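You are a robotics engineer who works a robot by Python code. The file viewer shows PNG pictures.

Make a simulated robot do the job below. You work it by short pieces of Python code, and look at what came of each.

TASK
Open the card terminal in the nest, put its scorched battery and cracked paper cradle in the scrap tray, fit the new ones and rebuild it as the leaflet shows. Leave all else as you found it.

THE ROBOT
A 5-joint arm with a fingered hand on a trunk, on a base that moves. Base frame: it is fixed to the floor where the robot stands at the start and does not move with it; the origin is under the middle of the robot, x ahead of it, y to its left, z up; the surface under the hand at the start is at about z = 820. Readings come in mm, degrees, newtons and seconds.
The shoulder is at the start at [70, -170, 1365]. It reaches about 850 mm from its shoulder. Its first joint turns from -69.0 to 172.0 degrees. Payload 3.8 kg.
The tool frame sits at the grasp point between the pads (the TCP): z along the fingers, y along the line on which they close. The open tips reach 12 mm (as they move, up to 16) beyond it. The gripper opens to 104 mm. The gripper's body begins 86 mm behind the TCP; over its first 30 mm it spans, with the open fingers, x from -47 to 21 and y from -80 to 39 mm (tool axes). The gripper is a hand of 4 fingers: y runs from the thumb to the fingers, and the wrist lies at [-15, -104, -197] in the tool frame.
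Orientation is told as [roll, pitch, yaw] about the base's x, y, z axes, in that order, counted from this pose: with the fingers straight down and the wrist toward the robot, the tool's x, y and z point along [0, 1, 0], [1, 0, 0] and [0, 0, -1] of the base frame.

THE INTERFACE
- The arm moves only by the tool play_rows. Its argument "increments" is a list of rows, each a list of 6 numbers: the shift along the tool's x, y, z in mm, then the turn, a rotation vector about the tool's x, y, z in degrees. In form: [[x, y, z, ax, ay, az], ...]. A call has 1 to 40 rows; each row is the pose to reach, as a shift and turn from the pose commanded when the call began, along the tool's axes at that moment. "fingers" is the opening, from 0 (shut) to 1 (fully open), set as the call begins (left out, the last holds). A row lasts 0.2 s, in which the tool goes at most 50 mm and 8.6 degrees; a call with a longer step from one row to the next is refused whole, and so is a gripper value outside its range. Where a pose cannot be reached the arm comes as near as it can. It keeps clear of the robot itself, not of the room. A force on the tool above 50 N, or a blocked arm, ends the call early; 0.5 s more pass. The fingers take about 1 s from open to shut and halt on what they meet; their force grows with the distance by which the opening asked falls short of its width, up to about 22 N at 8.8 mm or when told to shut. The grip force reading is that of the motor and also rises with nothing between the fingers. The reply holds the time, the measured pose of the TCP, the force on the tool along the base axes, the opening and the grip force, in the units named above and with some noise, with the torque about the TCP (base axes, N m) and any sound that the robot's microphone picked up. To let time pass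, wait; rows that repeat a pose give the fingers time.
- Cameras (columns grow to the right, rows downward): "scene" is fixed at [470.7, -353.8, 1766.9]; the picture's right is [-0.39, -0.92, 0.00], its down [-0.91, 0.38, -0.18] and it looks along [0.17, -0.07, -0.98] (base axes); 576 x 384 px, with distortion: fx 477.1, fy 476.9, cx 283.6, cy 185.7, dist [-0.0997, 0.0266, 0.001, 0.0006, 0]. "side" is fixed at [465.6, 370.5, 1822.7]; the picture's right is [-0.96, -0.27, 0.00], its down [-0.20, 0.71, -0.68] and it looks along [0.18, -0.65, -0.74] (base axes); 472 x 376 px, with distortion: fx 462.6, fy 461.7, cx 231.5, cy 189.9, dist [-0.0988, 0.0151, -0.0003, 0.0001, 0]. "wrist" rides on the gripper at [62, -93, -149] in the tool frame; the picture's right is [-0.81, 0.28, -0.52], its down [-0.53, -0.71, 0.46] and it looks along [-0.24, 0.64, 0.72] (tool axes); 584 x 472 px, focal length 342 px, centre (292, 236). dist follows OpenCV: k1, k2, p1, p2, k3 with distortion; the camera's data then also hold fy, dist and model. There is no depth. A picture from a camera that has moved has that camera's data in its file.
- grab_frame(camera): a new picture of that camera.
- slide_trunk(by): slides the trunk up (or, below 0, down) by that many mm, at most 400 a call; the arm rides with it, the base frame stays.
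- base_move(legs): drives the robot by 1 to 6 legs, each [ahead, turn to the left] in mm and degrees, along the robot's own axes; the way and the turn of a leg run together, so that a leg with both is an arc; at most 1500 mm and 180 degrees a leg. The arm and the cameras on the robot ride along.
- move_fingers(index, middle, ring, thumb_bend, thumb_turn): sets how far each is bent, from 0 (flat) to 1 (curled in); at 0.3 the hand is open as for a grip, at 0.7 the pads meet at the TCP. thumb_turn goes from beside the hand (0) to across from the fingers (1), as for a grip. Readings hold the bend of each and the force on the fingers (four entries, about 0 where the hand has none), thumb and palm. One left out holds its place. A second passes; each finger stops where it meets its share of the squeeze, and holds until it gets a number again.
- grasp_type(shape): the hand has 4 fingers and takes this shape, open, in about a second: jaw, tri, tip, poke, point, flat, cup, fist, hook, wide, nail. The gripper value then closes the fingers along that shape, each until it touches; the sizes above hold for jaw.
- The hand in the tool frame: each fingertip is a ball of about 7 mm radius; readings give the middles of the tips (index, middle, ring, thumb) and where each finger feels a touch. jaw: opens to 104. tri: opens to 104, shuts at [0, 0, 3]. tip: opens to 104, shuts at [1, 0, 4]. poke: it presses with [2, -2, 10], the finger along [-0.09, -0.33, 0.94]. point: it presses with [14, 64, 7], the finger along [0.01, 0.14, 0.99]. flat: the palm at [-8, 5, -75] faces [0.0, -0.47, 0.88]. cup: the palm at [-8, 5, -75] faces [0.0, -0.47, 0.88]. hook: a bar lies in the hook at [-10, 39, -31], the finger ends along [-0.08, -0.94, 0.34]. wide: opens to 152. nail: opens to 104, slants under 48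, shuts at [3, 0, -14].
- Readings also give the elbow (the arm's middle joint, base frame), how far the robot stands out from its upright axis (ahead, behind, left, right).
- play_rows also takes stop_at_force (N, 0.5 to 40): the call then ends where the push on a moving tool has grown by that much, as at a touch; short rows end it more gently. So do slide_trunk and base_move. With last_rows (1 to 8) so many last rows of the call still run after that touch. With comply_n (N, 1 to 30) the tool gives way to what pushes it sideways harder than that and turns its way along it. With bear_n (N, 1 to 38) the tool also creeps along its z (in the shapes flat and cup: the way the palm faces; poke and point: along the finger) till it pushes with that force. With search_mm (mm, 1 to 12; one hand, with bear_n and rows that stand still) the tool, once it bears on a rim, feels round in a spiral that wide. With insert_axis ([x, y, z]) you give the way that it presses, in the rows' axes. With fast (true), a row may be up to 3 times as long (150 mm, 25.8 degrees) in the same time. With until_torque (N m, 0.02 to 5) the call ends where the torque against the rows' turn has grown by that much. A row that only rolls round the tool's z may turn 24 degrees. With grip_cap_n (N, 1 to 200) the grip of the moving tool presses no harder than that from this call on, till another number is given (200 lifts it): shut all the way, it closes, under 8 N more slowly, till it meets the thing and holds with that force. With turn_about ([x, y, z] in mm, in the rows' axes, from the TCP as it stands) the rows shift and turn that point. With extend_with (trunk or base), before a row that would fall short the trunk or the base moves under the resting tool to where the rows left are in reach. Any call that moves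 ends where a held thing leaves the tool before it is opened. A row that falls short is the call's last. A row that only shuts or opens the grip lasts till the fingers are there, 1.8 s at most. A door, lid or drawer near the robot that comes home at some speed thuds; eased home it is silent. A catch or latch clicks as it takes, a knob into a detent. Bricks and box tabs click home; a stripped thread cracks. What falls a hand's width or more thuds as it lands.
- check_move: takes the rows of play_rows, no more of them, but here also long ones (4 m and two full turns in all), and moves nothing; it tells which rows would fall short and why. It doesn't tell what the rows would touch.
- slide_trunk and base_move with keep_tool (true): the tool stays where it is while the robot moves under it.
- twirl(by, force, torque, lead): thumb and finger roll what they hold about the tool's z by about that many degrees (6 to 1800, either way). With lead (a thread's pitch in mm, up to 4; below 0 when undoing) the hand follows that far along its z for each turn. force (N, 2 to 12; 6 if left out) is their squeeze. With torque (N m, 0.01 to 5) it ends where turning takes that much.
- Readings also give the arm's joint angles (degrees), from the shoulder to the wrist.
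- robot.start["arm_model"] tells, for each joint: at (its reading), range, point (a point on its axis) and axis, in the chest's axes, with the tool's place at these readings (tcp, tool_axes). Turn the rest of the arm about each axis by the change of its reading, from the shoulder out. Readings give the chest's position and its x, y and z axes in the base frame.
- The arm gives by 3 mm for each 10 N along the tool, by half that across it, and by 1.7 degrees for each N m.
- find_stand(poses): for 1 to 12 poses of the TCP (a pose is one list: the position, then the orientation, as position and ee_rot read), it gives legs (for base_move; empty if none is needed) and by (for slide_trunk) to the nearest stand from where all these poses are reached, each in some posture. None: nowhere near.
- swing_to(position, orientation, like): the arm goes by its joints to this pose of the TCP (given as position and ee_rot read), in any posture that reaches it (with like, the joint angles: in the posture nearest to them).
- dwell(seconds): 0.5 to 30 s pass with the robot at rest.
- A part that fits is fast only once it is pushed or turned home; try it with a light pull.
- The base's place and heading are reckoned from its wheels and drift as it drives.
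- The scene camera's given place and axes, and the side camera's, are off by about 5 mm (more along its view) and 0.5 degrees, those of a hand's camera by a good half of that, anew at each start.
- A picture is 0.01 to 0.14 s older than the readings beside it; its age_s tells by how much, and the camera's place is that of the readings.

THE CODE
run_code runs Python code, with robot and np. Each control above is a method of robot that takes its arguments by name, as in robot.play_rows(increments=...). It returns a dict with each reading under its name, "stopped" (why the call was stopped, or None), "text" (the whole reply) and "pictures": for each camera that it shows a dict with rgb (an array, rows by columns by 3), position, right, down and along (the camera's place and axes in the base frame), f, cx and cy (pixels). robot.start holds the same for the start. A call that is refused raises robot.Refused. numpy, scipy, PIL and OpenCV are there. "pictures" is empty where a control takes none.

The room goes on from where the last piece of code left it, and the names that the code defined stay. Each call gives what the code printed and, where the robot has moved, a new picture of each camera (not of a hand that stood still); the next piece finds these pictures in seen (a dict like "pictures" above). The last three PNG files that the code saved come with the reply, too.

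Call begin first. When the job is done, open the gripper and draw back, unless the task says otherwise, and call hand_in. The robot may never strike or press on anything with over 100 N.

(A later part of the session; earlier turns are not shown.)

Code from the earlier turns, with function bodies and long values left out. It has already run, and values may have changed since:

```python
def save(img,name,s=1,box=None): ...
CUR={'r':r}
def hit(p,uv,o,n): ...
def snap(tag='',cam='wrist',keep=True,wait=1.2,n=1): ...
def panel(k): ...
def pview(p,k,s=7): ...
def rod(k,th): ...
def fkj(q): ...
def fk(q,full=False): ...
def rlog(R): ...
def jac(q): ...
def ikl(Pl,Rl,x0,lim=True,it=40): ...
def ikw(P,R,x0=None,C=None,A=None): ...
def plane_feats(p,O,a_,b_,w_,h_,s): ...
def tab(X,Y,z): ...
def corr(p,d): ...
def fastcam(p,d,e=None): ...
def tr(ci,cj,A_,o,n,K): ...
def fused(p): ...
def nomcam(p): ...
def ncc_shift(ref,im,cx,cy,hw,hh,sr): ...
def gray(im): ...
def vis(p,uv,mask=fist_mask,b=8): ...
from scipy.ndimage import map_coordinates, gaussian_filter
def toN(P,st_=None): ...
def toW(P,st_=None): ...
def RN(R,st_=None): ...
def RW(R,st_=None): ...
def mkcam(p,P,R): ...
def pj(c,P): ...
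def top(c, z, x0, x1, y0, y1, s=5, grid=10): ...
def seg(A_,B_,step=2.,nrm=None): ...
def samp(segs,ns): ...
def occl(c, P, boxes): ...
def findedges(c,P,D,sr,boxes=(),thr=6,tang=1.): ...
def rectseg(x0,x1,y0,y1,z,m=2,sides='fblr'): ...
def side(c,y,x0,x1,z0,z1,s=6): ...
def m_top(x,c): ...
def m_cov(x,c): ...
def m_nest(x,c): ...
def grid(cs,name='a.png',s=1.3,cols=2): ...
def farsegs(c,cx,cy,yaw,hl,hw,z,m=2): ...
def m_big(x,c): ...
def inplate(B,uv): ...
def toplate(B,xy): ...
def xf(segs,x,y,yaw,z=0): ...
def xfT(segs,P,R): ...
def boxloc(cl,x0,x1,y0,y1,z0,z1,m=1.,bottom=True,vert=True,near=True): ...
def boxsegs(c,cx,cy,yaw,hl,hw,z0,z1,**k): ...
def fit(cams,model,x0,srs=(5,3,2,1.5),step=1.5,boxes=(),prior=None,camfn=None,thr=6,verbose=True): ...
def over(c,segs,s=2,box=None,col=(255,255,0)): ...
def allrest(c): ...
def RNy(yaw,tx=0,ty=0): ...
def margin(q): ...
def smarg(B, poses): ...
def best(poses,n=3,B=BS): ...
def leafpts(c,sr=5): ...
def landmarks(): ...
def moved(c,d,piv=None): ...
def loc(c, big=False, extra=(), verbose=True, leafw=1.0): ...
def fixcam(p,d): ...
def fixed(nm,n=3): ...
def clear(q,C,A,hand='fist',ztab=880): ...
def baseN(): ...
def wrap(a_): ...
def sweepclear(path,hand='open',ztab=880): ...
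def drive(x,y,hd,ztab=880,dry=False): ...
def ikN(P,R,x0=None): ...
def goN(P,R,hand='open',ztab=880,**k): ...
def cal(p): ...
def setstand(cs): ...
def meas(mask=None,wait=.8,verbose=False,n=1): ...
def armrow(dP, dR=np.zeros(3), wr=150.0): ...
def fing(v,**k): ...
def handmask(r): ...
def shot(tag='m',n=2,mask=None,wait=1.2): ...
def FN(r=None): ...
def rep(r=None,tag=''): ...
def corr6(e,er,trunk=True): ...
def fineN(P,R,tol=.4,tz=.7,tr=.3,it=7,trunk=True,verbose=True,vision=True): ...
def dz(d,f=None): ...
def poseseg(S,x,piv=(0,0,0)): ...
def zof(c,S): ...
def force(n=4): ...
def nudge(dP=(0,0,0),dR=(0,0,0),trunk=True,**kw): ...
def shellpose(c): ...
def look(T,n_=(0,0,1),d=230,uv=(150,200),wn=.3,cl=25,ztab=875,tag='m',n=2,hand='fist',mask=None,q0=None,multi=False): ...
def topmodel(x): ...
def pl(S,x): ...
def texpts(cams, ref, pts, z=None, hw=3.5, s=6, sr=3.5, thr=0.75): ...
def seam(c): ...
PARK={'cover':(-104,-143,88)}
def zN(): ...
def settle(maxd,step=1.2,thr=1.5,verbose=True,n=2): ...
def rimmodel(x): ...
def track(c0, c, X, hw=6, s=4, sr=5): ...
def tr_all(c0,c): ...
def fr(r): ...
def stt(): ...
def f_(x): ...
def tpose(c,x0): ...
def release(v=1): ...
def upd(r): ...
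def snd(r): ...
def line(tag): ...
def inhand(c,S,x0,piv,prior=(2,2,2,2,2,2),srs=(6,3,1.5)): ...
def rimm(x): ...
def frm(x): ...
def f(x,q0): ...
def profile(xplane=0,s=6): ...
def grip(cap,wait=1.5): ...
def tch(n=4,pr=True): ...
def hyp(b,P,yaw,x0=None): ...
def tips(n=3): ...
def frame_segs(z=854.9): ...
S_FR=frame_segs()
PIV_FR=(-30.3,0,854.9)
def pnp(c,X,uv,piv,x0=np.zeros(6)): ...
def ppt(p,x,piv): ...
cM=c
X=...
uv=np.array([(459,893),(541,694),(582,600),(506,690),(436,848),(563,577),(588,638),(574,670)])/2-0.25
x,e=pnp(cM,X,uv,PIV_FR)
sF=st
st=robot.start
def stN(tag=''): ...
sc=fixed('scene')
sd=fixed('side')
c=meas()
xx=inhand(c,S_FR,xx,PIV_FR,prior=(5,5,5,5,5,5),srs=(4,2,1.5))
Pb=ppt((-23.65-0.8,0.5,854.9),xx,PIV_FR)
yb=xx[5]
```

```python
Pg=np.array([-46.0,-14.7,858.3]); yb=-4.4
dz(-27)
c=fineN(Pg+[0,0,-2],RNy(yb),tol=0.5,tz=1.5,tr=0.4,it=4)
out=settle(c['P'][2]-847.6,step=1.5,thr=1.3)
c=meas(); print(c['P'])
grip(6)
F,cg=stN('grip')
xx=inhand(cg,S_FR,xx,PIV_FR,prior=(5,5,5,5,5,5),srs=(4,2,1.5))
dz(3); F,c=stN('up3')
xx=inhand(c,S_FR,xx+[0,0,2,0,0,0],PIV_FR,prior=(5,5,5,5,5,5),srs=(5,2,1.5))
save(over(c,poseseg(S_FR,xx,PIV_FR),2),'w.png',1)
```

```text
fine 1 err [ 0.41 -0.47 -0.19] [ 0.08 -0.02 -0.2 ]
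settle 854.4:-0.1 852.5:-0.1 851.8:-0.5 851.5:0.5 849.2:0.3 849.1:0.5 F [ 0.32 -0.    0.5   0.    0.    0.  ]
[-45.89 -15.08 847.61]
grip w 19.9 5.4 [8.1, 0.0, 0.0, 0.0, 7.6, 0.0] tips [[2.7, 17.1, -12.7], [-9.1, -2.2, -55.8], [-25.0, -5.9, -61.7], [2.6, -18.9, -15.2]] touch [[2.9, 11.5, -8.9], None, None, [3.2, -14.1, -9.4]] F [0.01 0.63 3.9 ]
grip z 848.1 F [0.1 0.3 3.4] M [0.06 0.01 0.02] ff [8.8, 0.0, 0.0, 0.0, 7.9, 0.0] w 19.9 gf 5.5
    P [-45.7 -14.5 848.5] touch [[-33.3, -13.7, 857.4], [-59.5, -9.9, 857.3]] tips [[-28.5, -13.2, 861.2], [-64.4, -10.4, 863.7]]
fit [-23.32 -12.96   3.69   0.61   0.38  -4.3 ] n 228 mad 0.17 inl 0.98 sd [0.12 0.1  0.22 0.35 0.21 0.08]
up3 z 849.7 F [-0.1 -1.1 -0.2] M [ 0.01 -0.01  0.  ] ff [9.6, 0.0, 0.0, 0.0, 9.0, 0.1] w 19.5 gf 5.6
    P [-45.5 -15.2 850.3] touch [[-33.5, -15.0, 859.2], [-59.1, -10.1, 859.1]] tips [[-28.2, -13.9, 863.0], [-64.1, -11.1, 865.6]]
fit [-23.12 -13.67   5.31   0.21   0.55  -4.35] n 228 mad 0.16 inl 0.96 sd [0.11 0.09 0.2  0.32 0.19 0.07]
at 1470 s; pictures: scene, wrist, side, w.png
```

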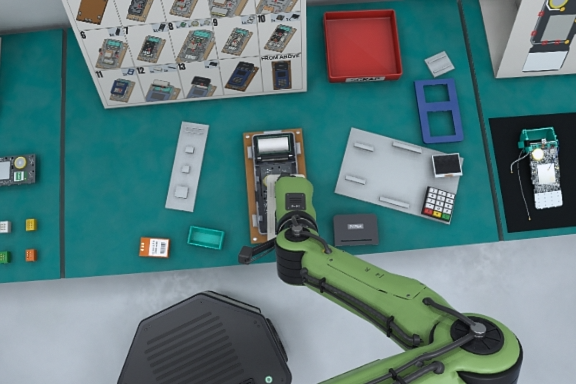

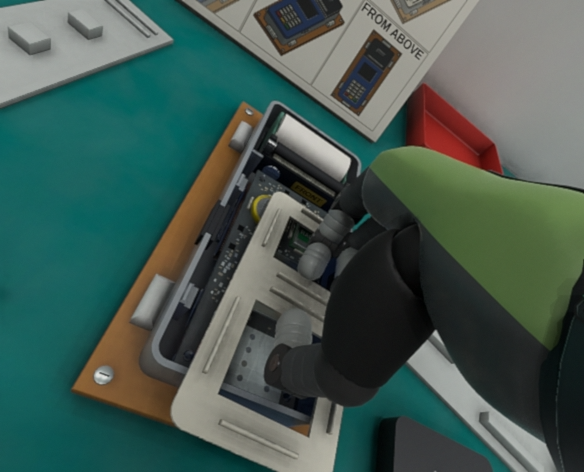

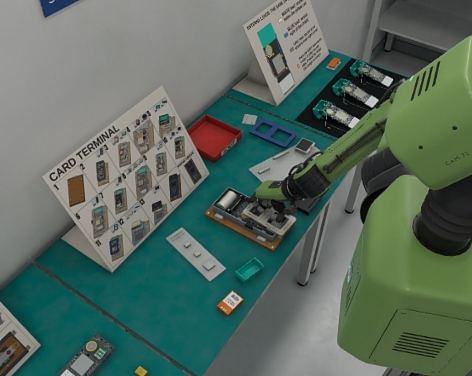

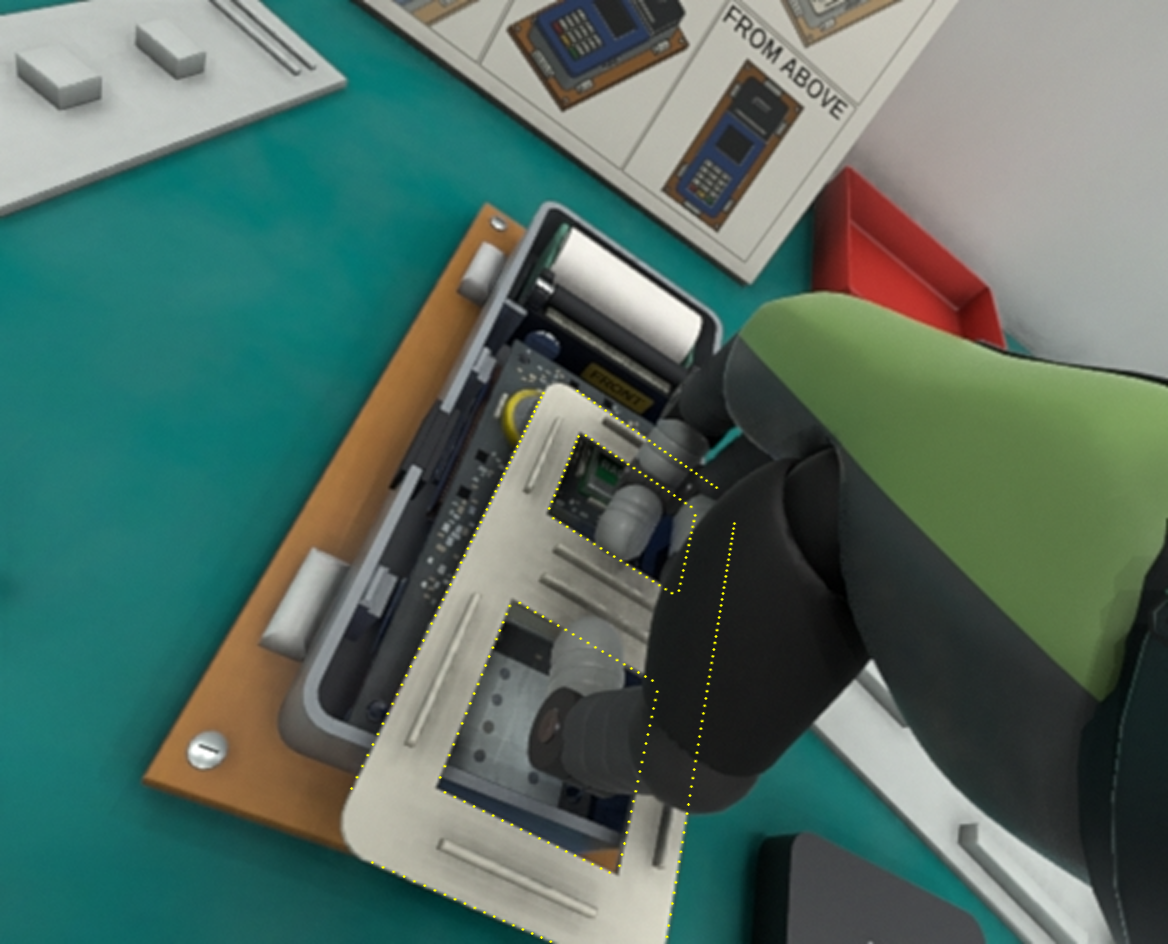

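```python
cH=c; xH=xx.copy()
dz(35)
goN(np.array([6.8,-250.8,872.]),RNy(-20.4),ztab=850,mm=18,deg=3)
sF('above')
dz(-38)
c=fineN(np.array([6.8,-250.8,832.]),RNy(-20.4),tol=0.8,tz=2,tr=0.5,it=3)
x0=np.array([30.3-0.35,-247.2,c['P'][2]+9.9-854.9,0,0,-20.4])
xx=inhand(c,S_FR,x0,PIV_FR,prior=(5,5,5,5,5,5),srs=(5,2,1.5))
save(over(c,poseseg(S_FR,xx,PIV_FR),2),'w.png',1)
```

```text
above z 872.2 F [-0.3  0.2  0.4] M [-0.01 -0.01 -0.02] ff [9.9, 0.1, 0.0, 0.0, 9.4, 0.0] w 20.3 gf 4.8
fine 1 err [-0.73 -0.42  0.17] [ 0.06 -0.14  0.04]
fit [  29.26 -248.2   -13.01    0.24   -0.65  -18.64] n 228 mad 0.09 inl 0.96 sd [0.05 0.1  0.18 0.31 0.15 0.06]
at 1482 s; pictures: scene, wrist, side, w.png
```

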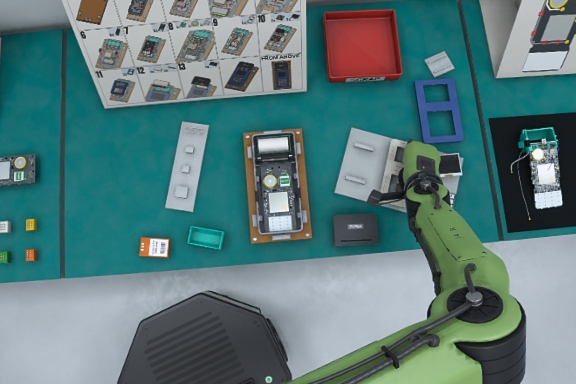

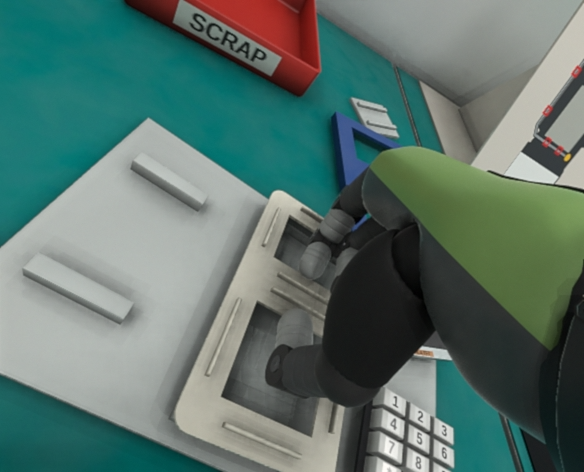

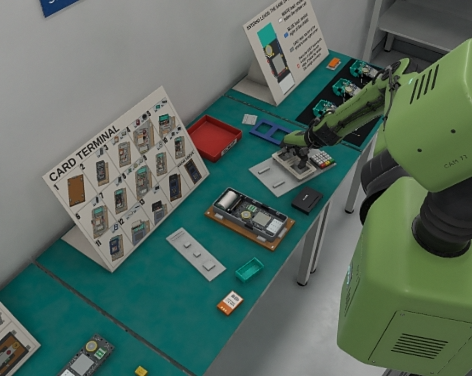

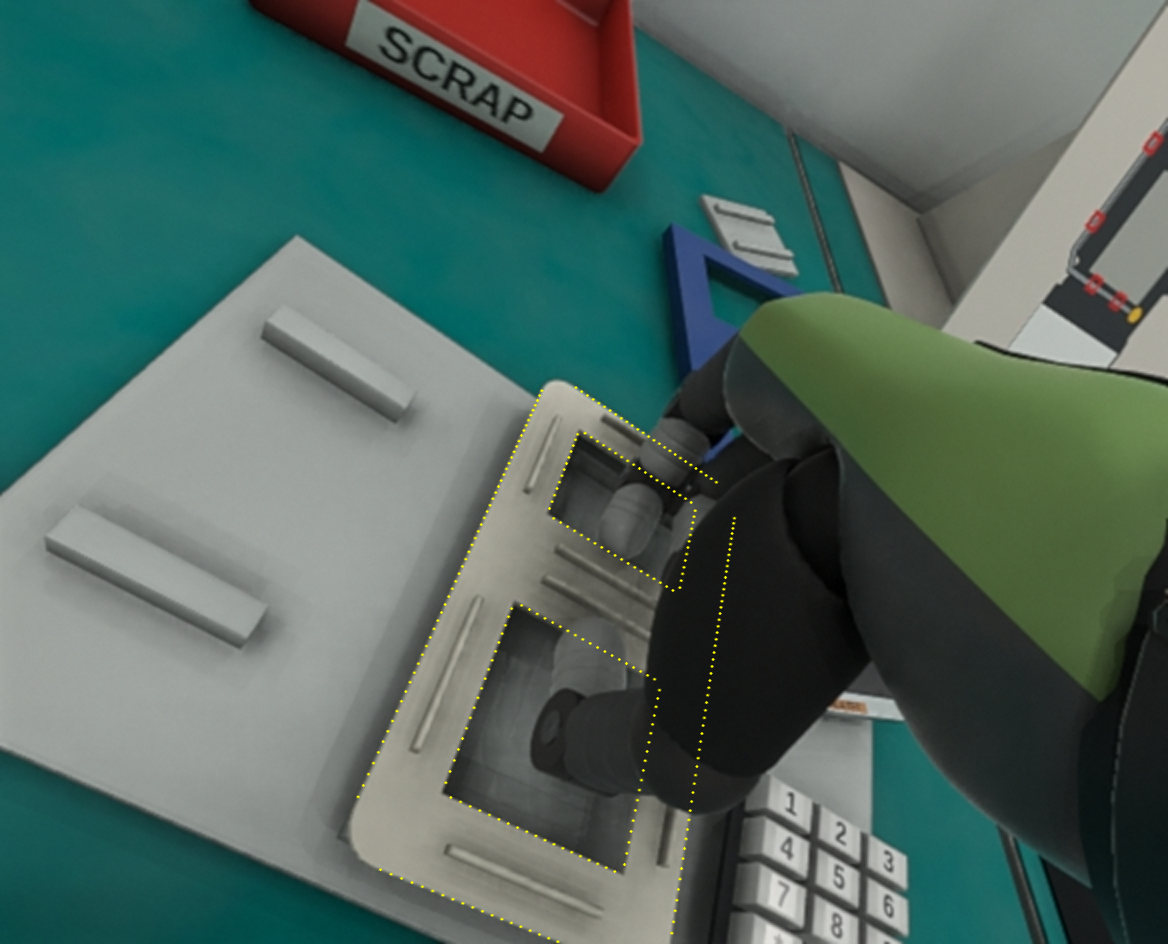

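```python
out=settle(11,step=1.2,thr=1.3)
F,c=stN('down')
PARK['frame']=dict(P=c['P'].copy(),R=c['R'].copy(),c=c)
release(0.32); F,c=stN('open')
dz(3); sF('up3',1); dz(55)
c=meas(); xx=inhand(c,S_FR,xx+[0,0,-7.7,0,0,0],PIV_FR,prior=(5,5,5,5,5,5),srs=(5,2,1.5)); PARK['frame']['x']=xx
save(over(c,poseseg(S_FR,xx,PIV_FR),2),'w.png',1)
```

```text
settle 829.9:-0.5 828.9:0.3 827.5:0.5 826.0:-0.6 825.9:-0.1 824.9:4.5 F [-1.35 -0.22  4.5  -0.01 -0.02  0.04]
down z 824.9 F [-1.5  0.3  4.2] M [0. 0. 0.] ff [10.6, 0.1, 0.0, 0.1, 12.8, 0.1] w 18.9 gf 4.4
    P [   6.9 -250.9  825. ] touch [[19.4, -253.0, 834.0], [-4.8, -242.0, 833.5]] tips [[23.8, -253.8, 837.9], [-9.9, -241.9, 840.4]]
released w 33.4 [0.1, 0.0, 0.1, 0.0, 0.1, 0.1] []
open z 824.6 F [ 0.  0. -0.] M [-0.01  0.01 -0.  ] ff [0.0, 0.1, 0.0, 0.1, 0.0, 0.0] w 33.6 gf 0.0
    P [   7.6 -251.3  824.8] touch [] tips [[30.5, -257.3, 839.0], [-14.4, -240.5, 840.1]]
up3 z 827.4 F [ 0.2  0.1 -0.7] M [-0.03  0.   -0.03] ff [0.1, 0.0, 0.1, 0.0, 0.0, 0.0] w 33.6 gf 0.1
fit [  30.14 -247.44  -20.56    0.51   -0.21  -18.91] n 323 mad 0.11 inl 1.00 sd [0.04 0.08 0.21 0.28 0.12 0.06]
at 1499 s; pictures: scene, wrist, side, w.png
```

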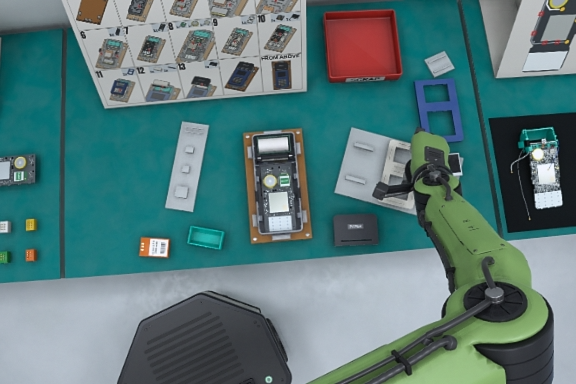

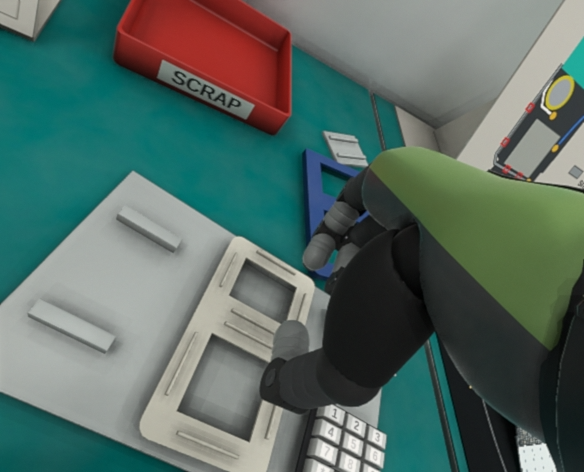

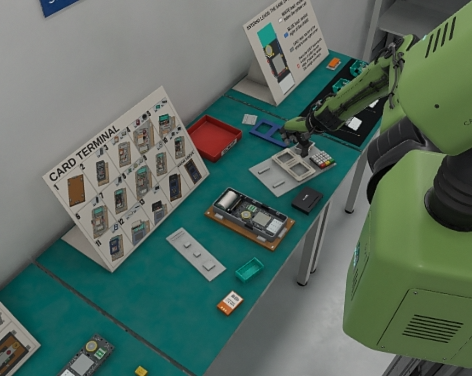

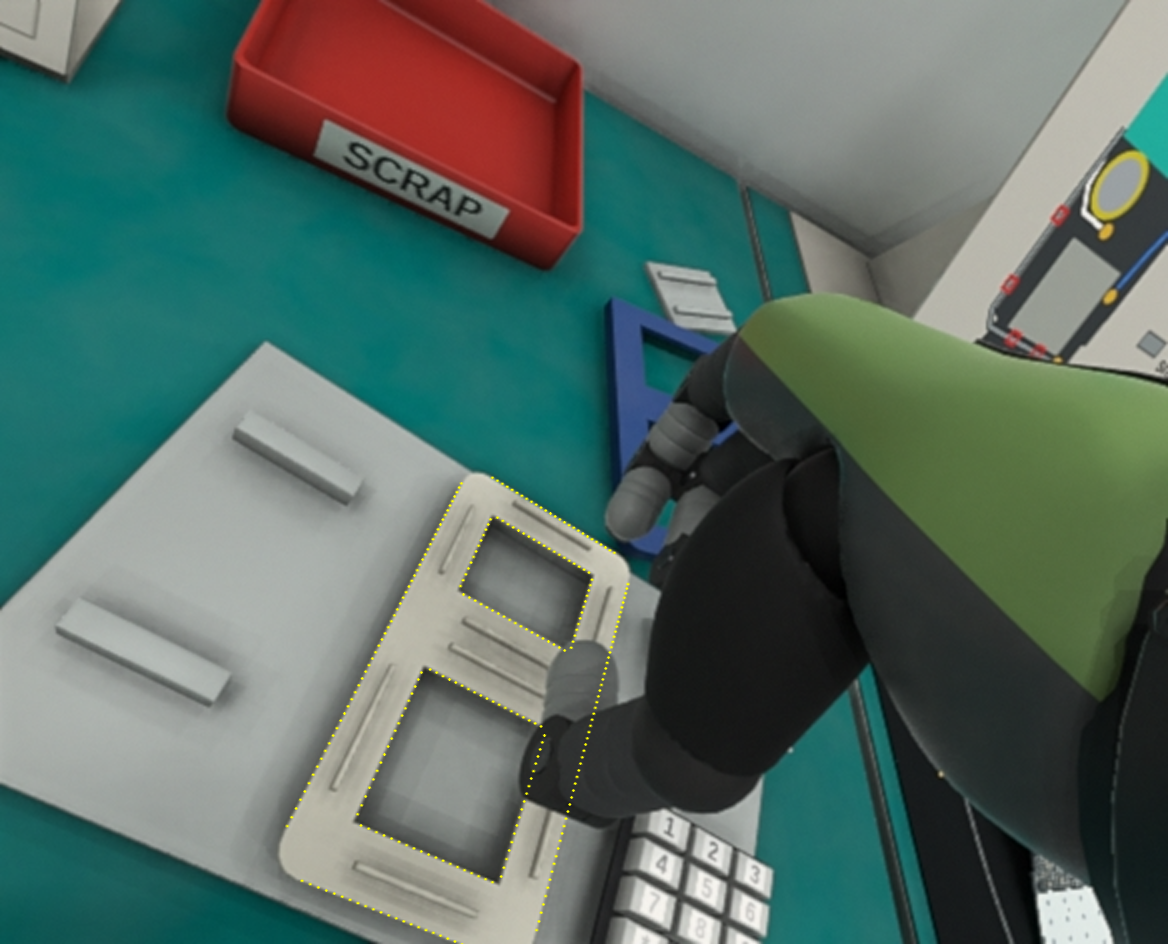

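```python
dz(60)
upd(robot.grasp_type(shape='fist'))
BV=[]
for T,n_,q0 in [((-35,0,846),(0,0,1),None),((-35,0,846),(0,0.6,1),None),((-35,0,846),(0.5,0,1),[-55,135,85,25,-50]),((-35,0,846),(0,-0.6,1),None)]:
    try:
        c=look(np.array(T,float),n_=n_,d=185,q0=q0,uv=(150,230)); BV.append(c); print(c['position'],c['P'])
    except Exception as e: print('ERR',e)
grid(BV,'g.png',1.5,2)
```

```text
look [ -51.93   87.23  103.45  -10.27   48.92 1349.62] [ 0.61  0.07 12.26 14.68  2.48  3.95] [23.3, 'table']
[-115.08  -42.44 1019.23] [ 24.7  -40.93 898.89]
look [ -51.48   91.44  100.59   -0.36   51.14 1329.74] [14.2  10.71  9.46 19.01 20.62  0.01] [21.8, 'table']
[ -97.25  -45.85 1018.12] [ 38.35 -22.76 895.22]
look [ -56.59  107.21   96.42   35.69    2.92 1295.83] [ 6.63 11.78  5.88 18.58 11.95  2.18] [23.6, 'table']
[ -36.1   -91.43 1004.97] [ 16.58  54.51 905.22]
look [ -51.09   94.23   86.02   31.99   56.46 1293.62] [ 3.66  3.81 10.8   6.52 -0.13  2.03] [23.2, 'table']
[ -71.91 -100.09 1016.43] [ 39.15 -26.7  888.74]
at 1523 s; pictures: scene, wrist, side, g.png
```

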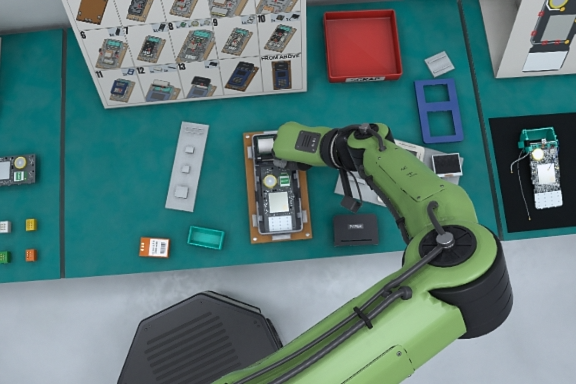

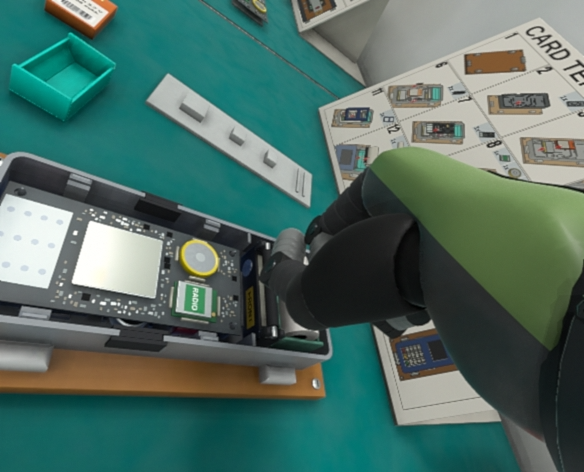

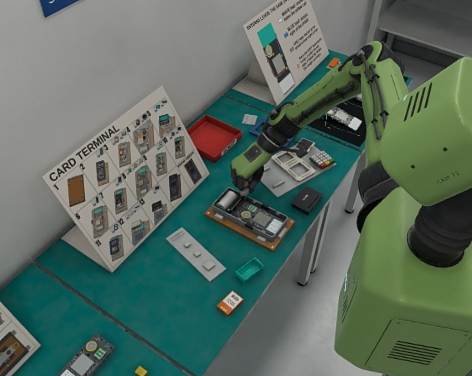

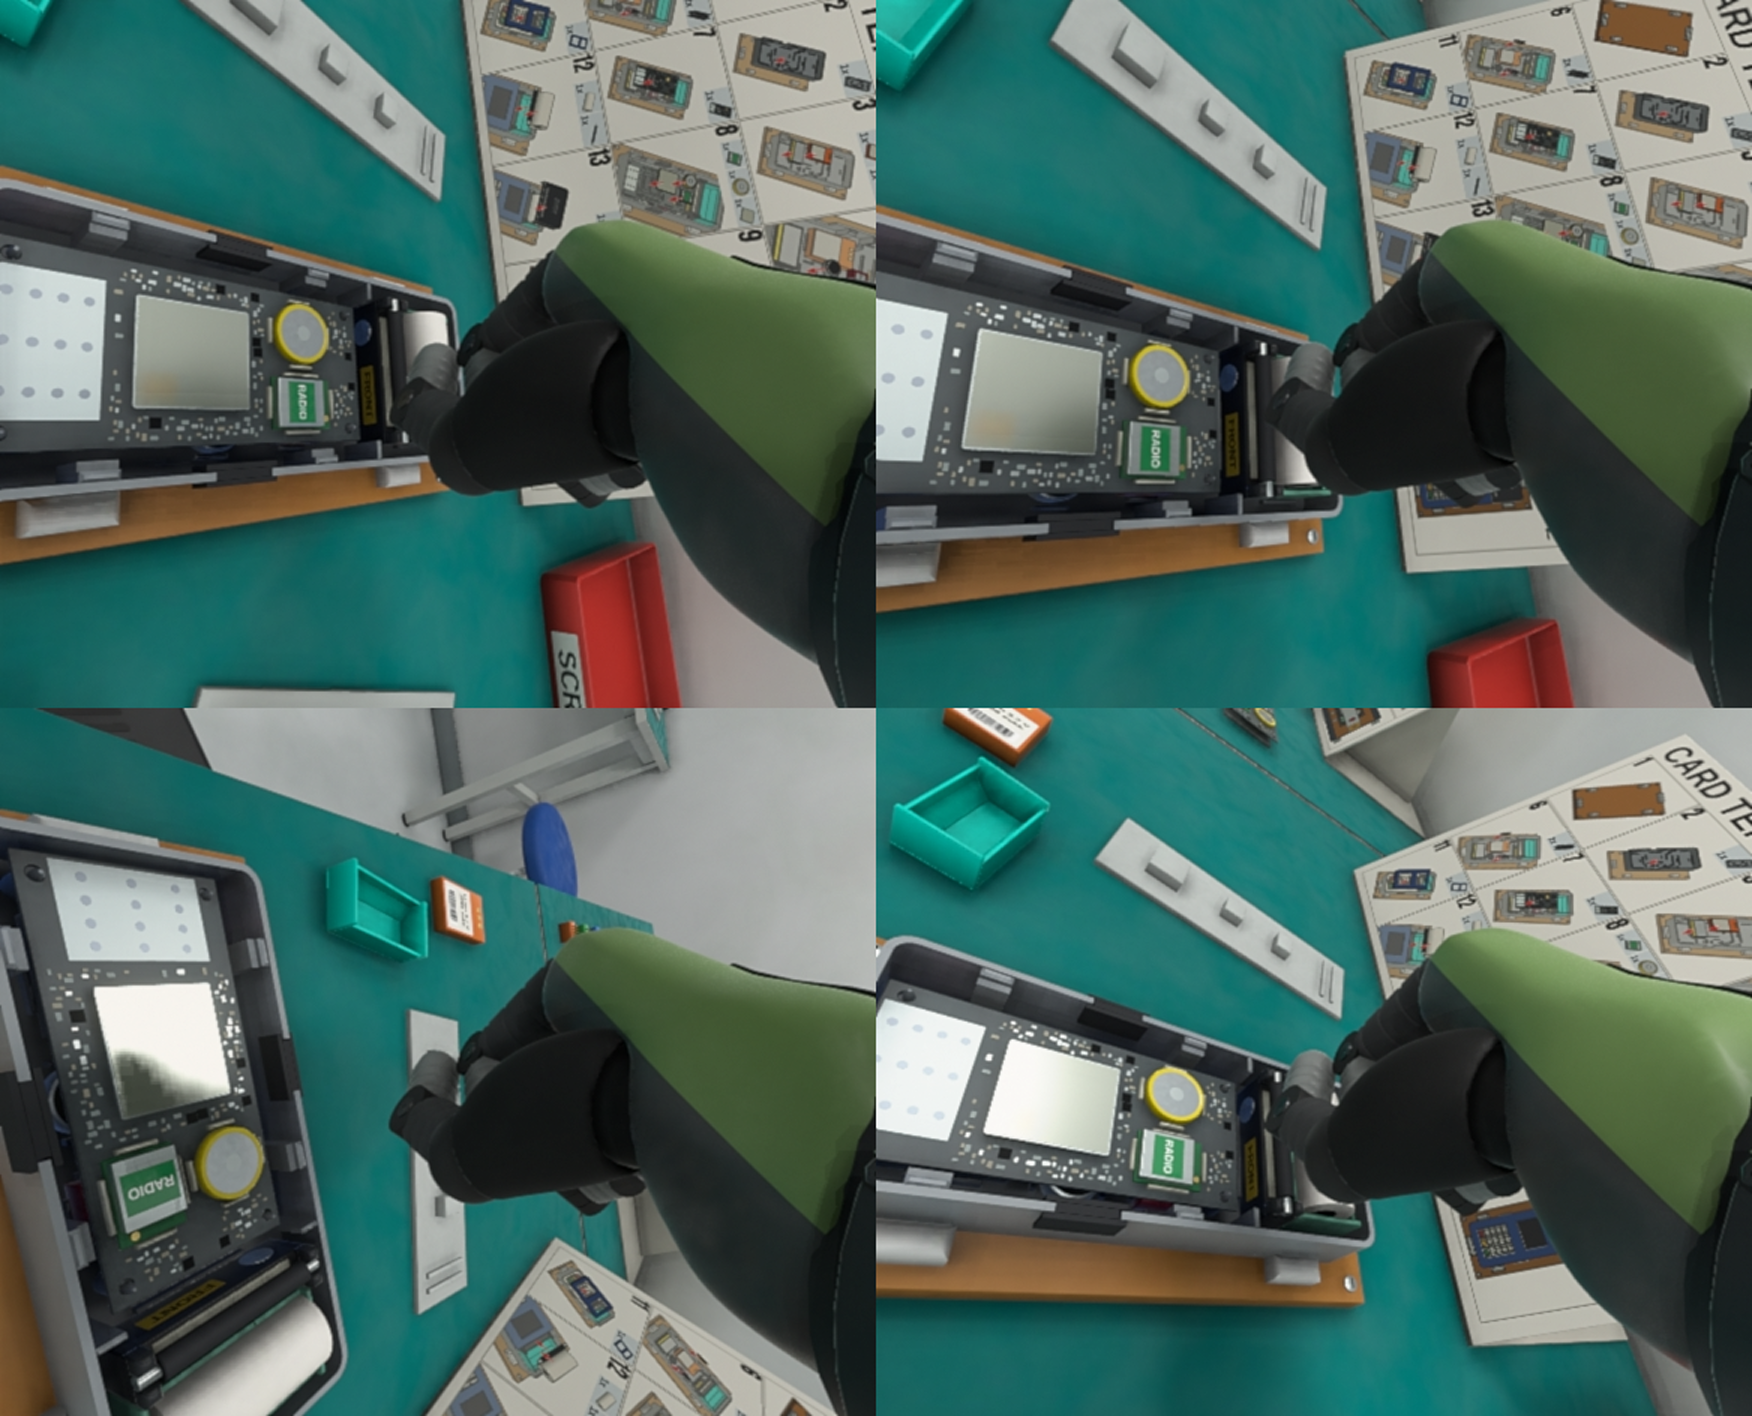

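```python
goN(np.array([20,-15,895.]),RNy(0),hand='fist')
c=meas(n=2); BV.append(c); print(c['position'])
def ortho(c,z,x0,x1,y0,y1,s=4):
    xs=np.arange(x1,x0,-1/s); ys=np.arange(y1,y0,-1/s)
    X,Y=np.meshgrid(xs,ys,indexing='ij'); P=np.stack([X,Y,np.full_like(X,z)],-1).reshape(-1,3)
    uv=np.array(pj(c,P)).reshape(-1,2)
    g=c['rgb'].astype(float).mean(2)
    v=map_coordinates(g,[uv[:,1],uv[:,0]],order=1,cval=np.nan)
    return v.reshape(X.shape)
def sweep(cams,box,zs,s=3):
    sc=[]
    for z in zs:
        I=[ortho(c,z,*box,s=s) for c in cams]; I=[i-gaussian_filter(np.nan_to_num(i,nan=np.nanmean(i)),3*s) for i in I]
        v=[]
        for a in range(len(I)):
            for b in range(a):
                m=~np.isnan(I[a]+I[b])
                if m.mean()>0.5: v.append(np.corrcoef(I[a][m],I[b][m])[0,1])
        sc.append(np.mean(v))
    sc=np.array(sc); i=sc.argmax(); return zs[i],sc[i]
zs=np.arange(840,856,0.2)
for nm,b in [('padfront',(-85,-62,-18,18)),('smdR',(-55,-20,-27,-20)),('smdL',(-55,-20,20,27)),('rear',(22,28,-20,20)),('radio',(-2,10,-22,-8)),('cell',(0,9,10,20))]:
    print(nm,sweep(BV,b,zs))
save(np.hstack([top(BV[1],845.5,-105,60,-50,50,8,10),top(BV[4],845.5,-105,60,-50,50,8,10)]),'t.png',1)
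save(np.hstack([top(BV[2],845.5,-105,60,-50,50,8,10),top(BV[3],845.5,-105,60,-50,50,8,10)]),'t2.png',1)
```

```text
[ -73.01   49.64 1041.78]
padfront (np.float64(848.0000000000018), np.float64(0.9253585784988085))
smdR (np.float64(847.2000000000016), np.float64(0.7210830339502807))
smdL (np.float64(847.2000000000016), np.float64(0.7497702488540002))
rear (np.float64(847.6000000000017), np.float64(0.7319464287405931))
radio (np.float64(851.6000000000026), np.float64(0.8449264325709643))
cell (np.float64(850.6000000000024), np.float64(0.7482785619055489))
at 1528 s; pictures: scene, wrist, side, t.png, t2.png
```

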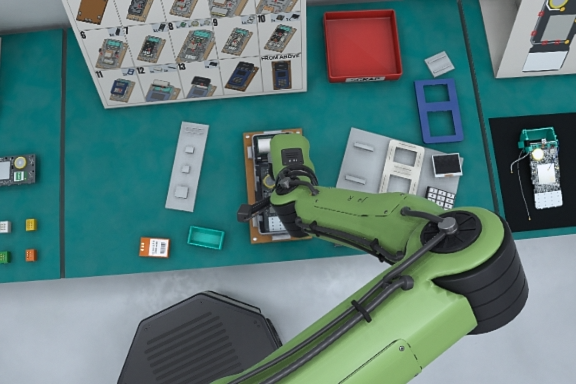

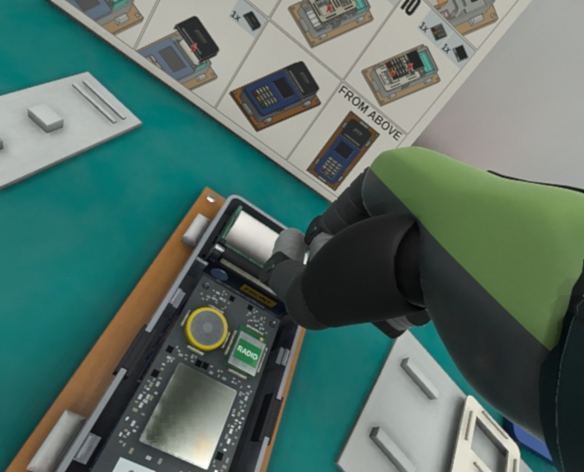

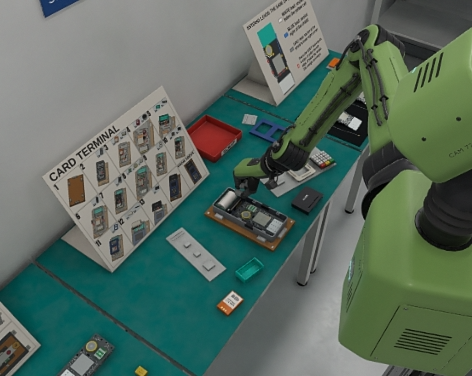

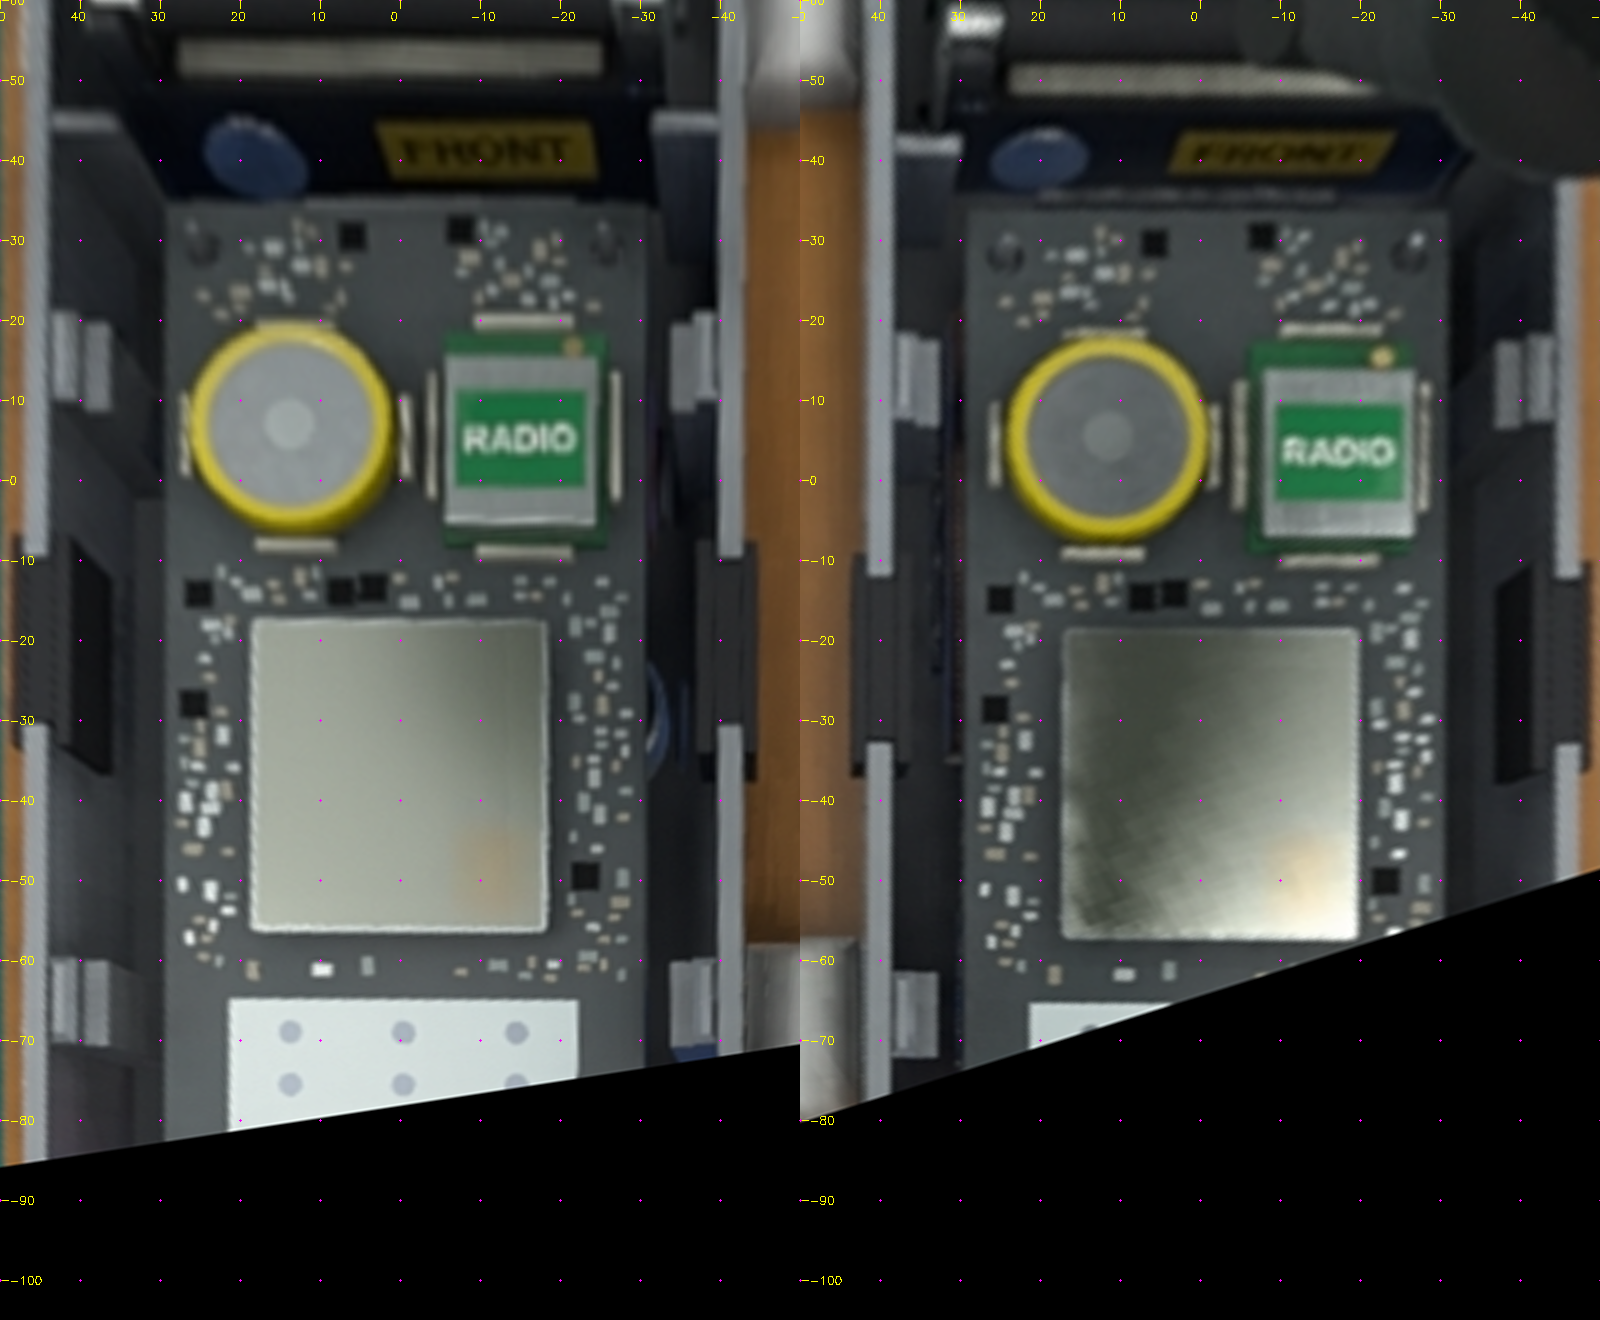

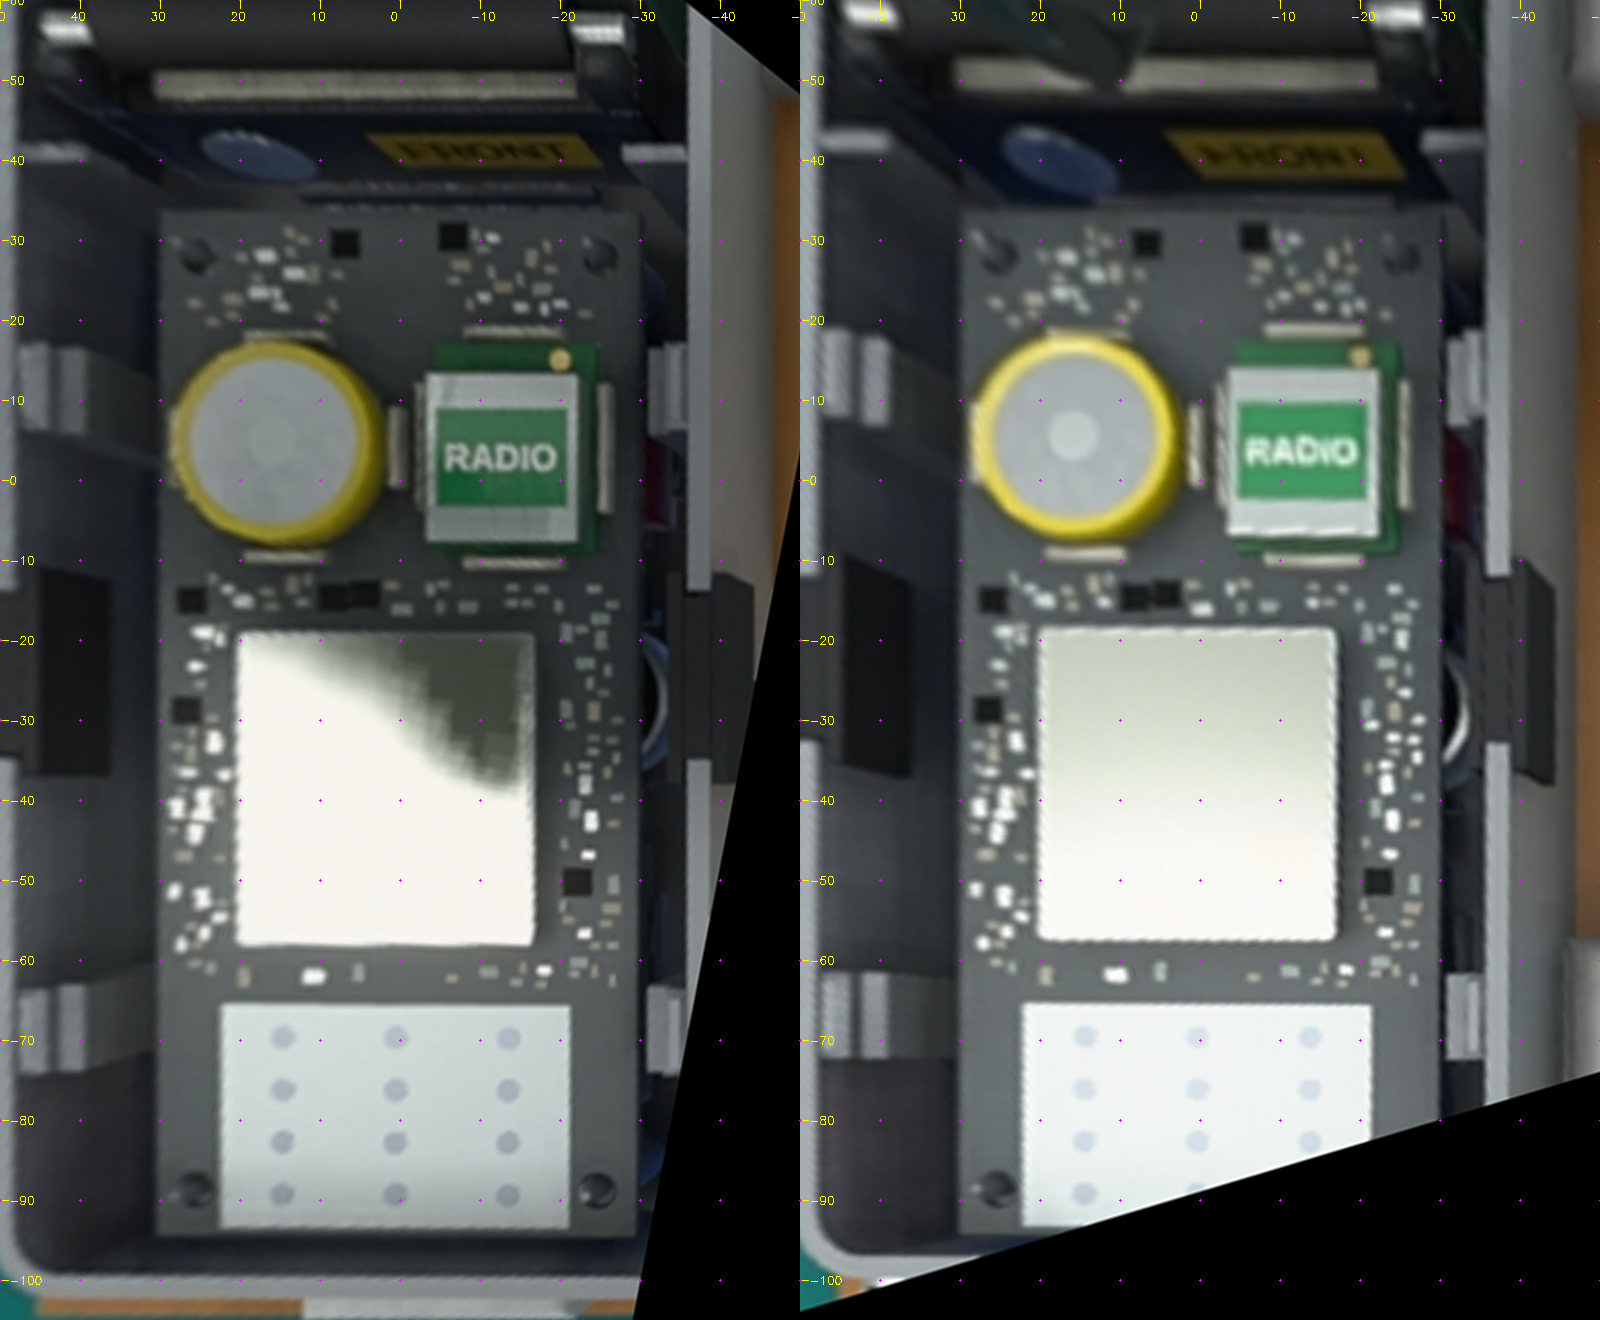

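```python
goN(np.array([-39.8,-0.8,895.]),RNy(0),hand='fist')
upd(robot.grasp_type(shape='nail')); fing(0.37); tips(2)
dz(-42)
c=fineN(np.array([-39.8,-0.8,848.]),RNy(0),tol=0.4,tz=1.5,tr=0.3,it=5)
out=settle(10,step=0.8,thr=1.5)
F,c=stN('down'); cs0=c
save(c['rgb'],'w.png',2)
```

```text
bend [0.65, 0.93, 0.95, 0.44, 1.0] idx [  2.1  26.4 -13.4] mid [ -9.2  -4.3 -47.5] ring [-24.7  -7.4 -54.6] thb [  1.  -27.3 -14.3]
fine 5 err [-0.62 -0.53 -0.68] [ 0.03 -0.17  0.14]
settle 845.8:0.4 845.5:-0.1 845.5:-0.4 843.4:-0.2 843.2:0.7 843.2:0.1 842.1:0.6 841.0:-0.1 840.7:2.3 F [ 1.99 -0.14  2.35  0.01  0.08  0.01]
down z 840.7 F [ 2.2 -0.8  2. ] M [-0.01  0.07  0.02] ff [1.0, 0.0, 0.1, 0.0, 2.5, 0.0] w 39.9 gf 0.1
    P [-39.7  -0.9 840.5] touch [[-14.9, 2.4, 847.8], [-96.8, 1.8, 855.6]] tips [[-13.3, -0.1, 854.9], [-66.8, 4.3, 855.6]]
at 1553 s; pictures: scene, wrist, side, w.png
```

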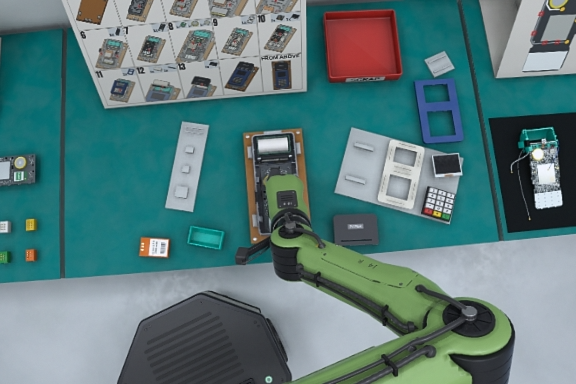

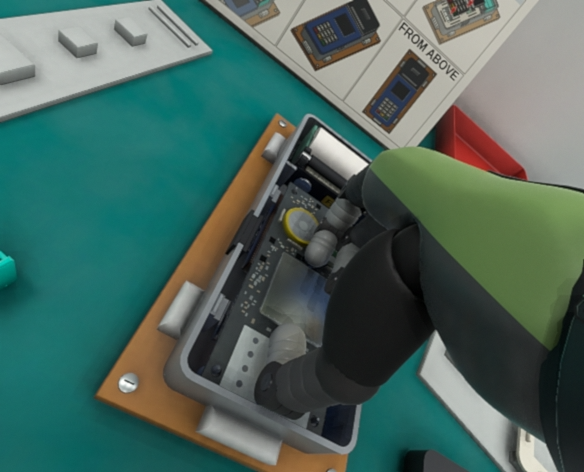

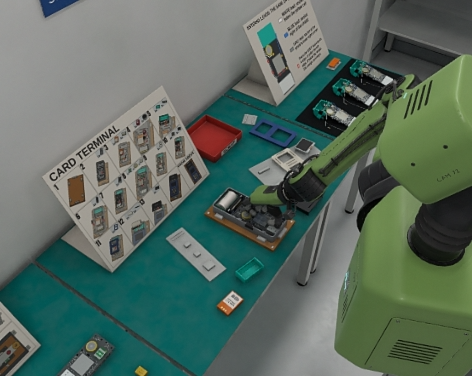

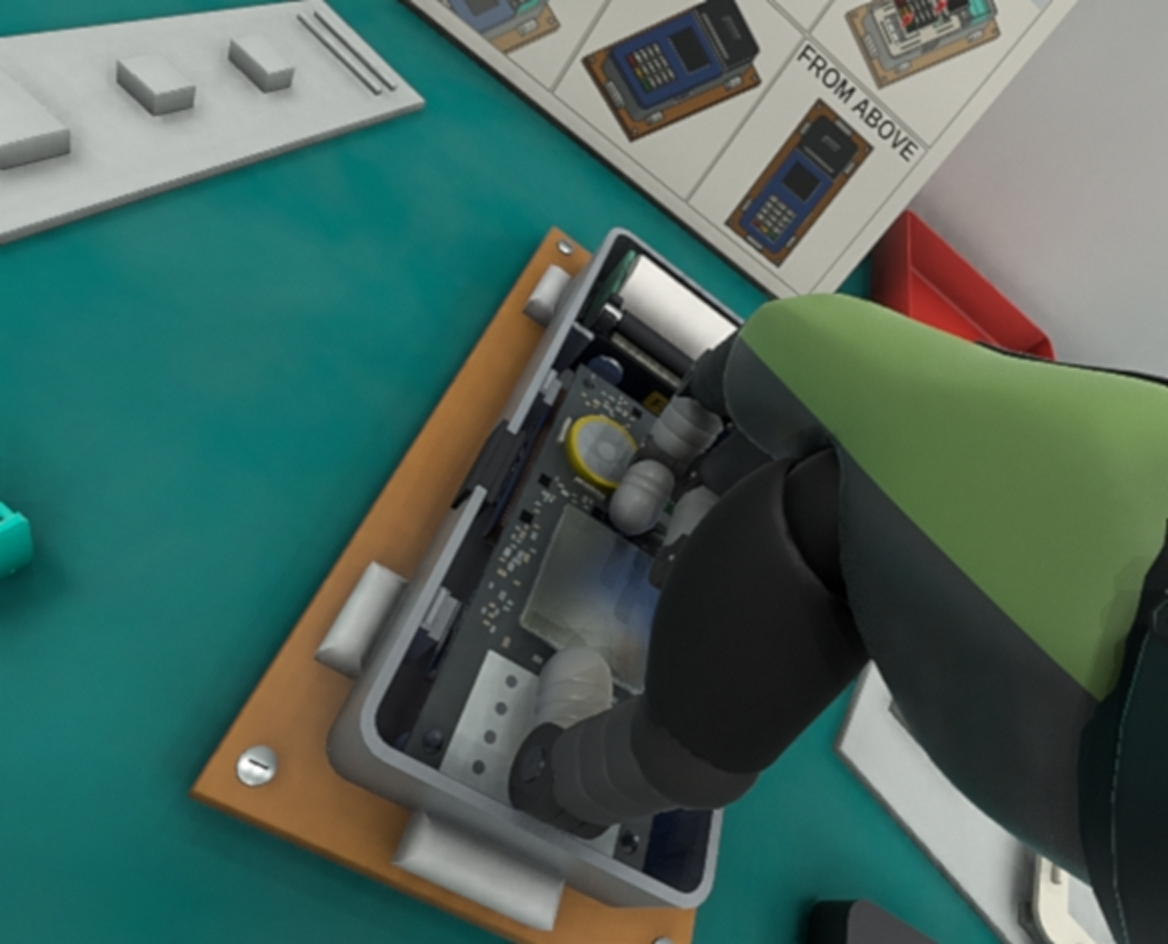

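```python
grip(5)
F,c=stN('grip'); cs1=c
T,Tp,FF=tch(3); print([np.round(c['P']+c['R']@t,1) for t in T[[0,3]]])
save(np.hstack([cs0['rgb'][170:440,170:400],cs1['rgb'][170:440,170:400]]),'w.png',3)
```

```text
grip w 33.0 5.2 [5.8, 0.1, 0.0, 0.0, 3.2, 0.0] tips [[2.8, 24.1, -13.7], [-8.6, -3.6, -56.3], [-24.6, -5.6, -63.0], [2.5, -24.4, -14.9]] touch [[0.8, 19.5, -9.8], None, None, [0.2, -18.3, -9.1]] F [2.38 0.45 0.9 ]
grip z 840.7 F [ 2.  -0.1  0. ] M [ 0.01 -0.01 -0.01] ff [5.7, 0.0, 0.0, 0.0, 3.2, 0.1] w 33.0 gf 5.0
    P [-39.7  -1.2 840.3] touch [[-20.7, -0.3, 849.5], [-56.9, -0.6, 848.8]] tips [[-15.7, 1.6, 854.0], [-64.2, 1.2, 855.1]]
   idx tip [  2.8  24.1 -13.7] touch [ 0.7 19.1 -9.2] d [-2.1 -5.   4.5] f 5.7
   thb tip [  2.5 -24.4 -14.9] touch [  0.1 -17.9  -8.2] d [-2.4  6.5  6.7] f 3.2
   w 33.0 gf 4.9 z 840.7 F [ 2.8 -0.5  0.7]
[array([-20.7,  -0.5, 849.5]), array([-57.7,  -1.2, 848.4])]
at 1559 s; pictures: scene, wrist, side, w.png
```

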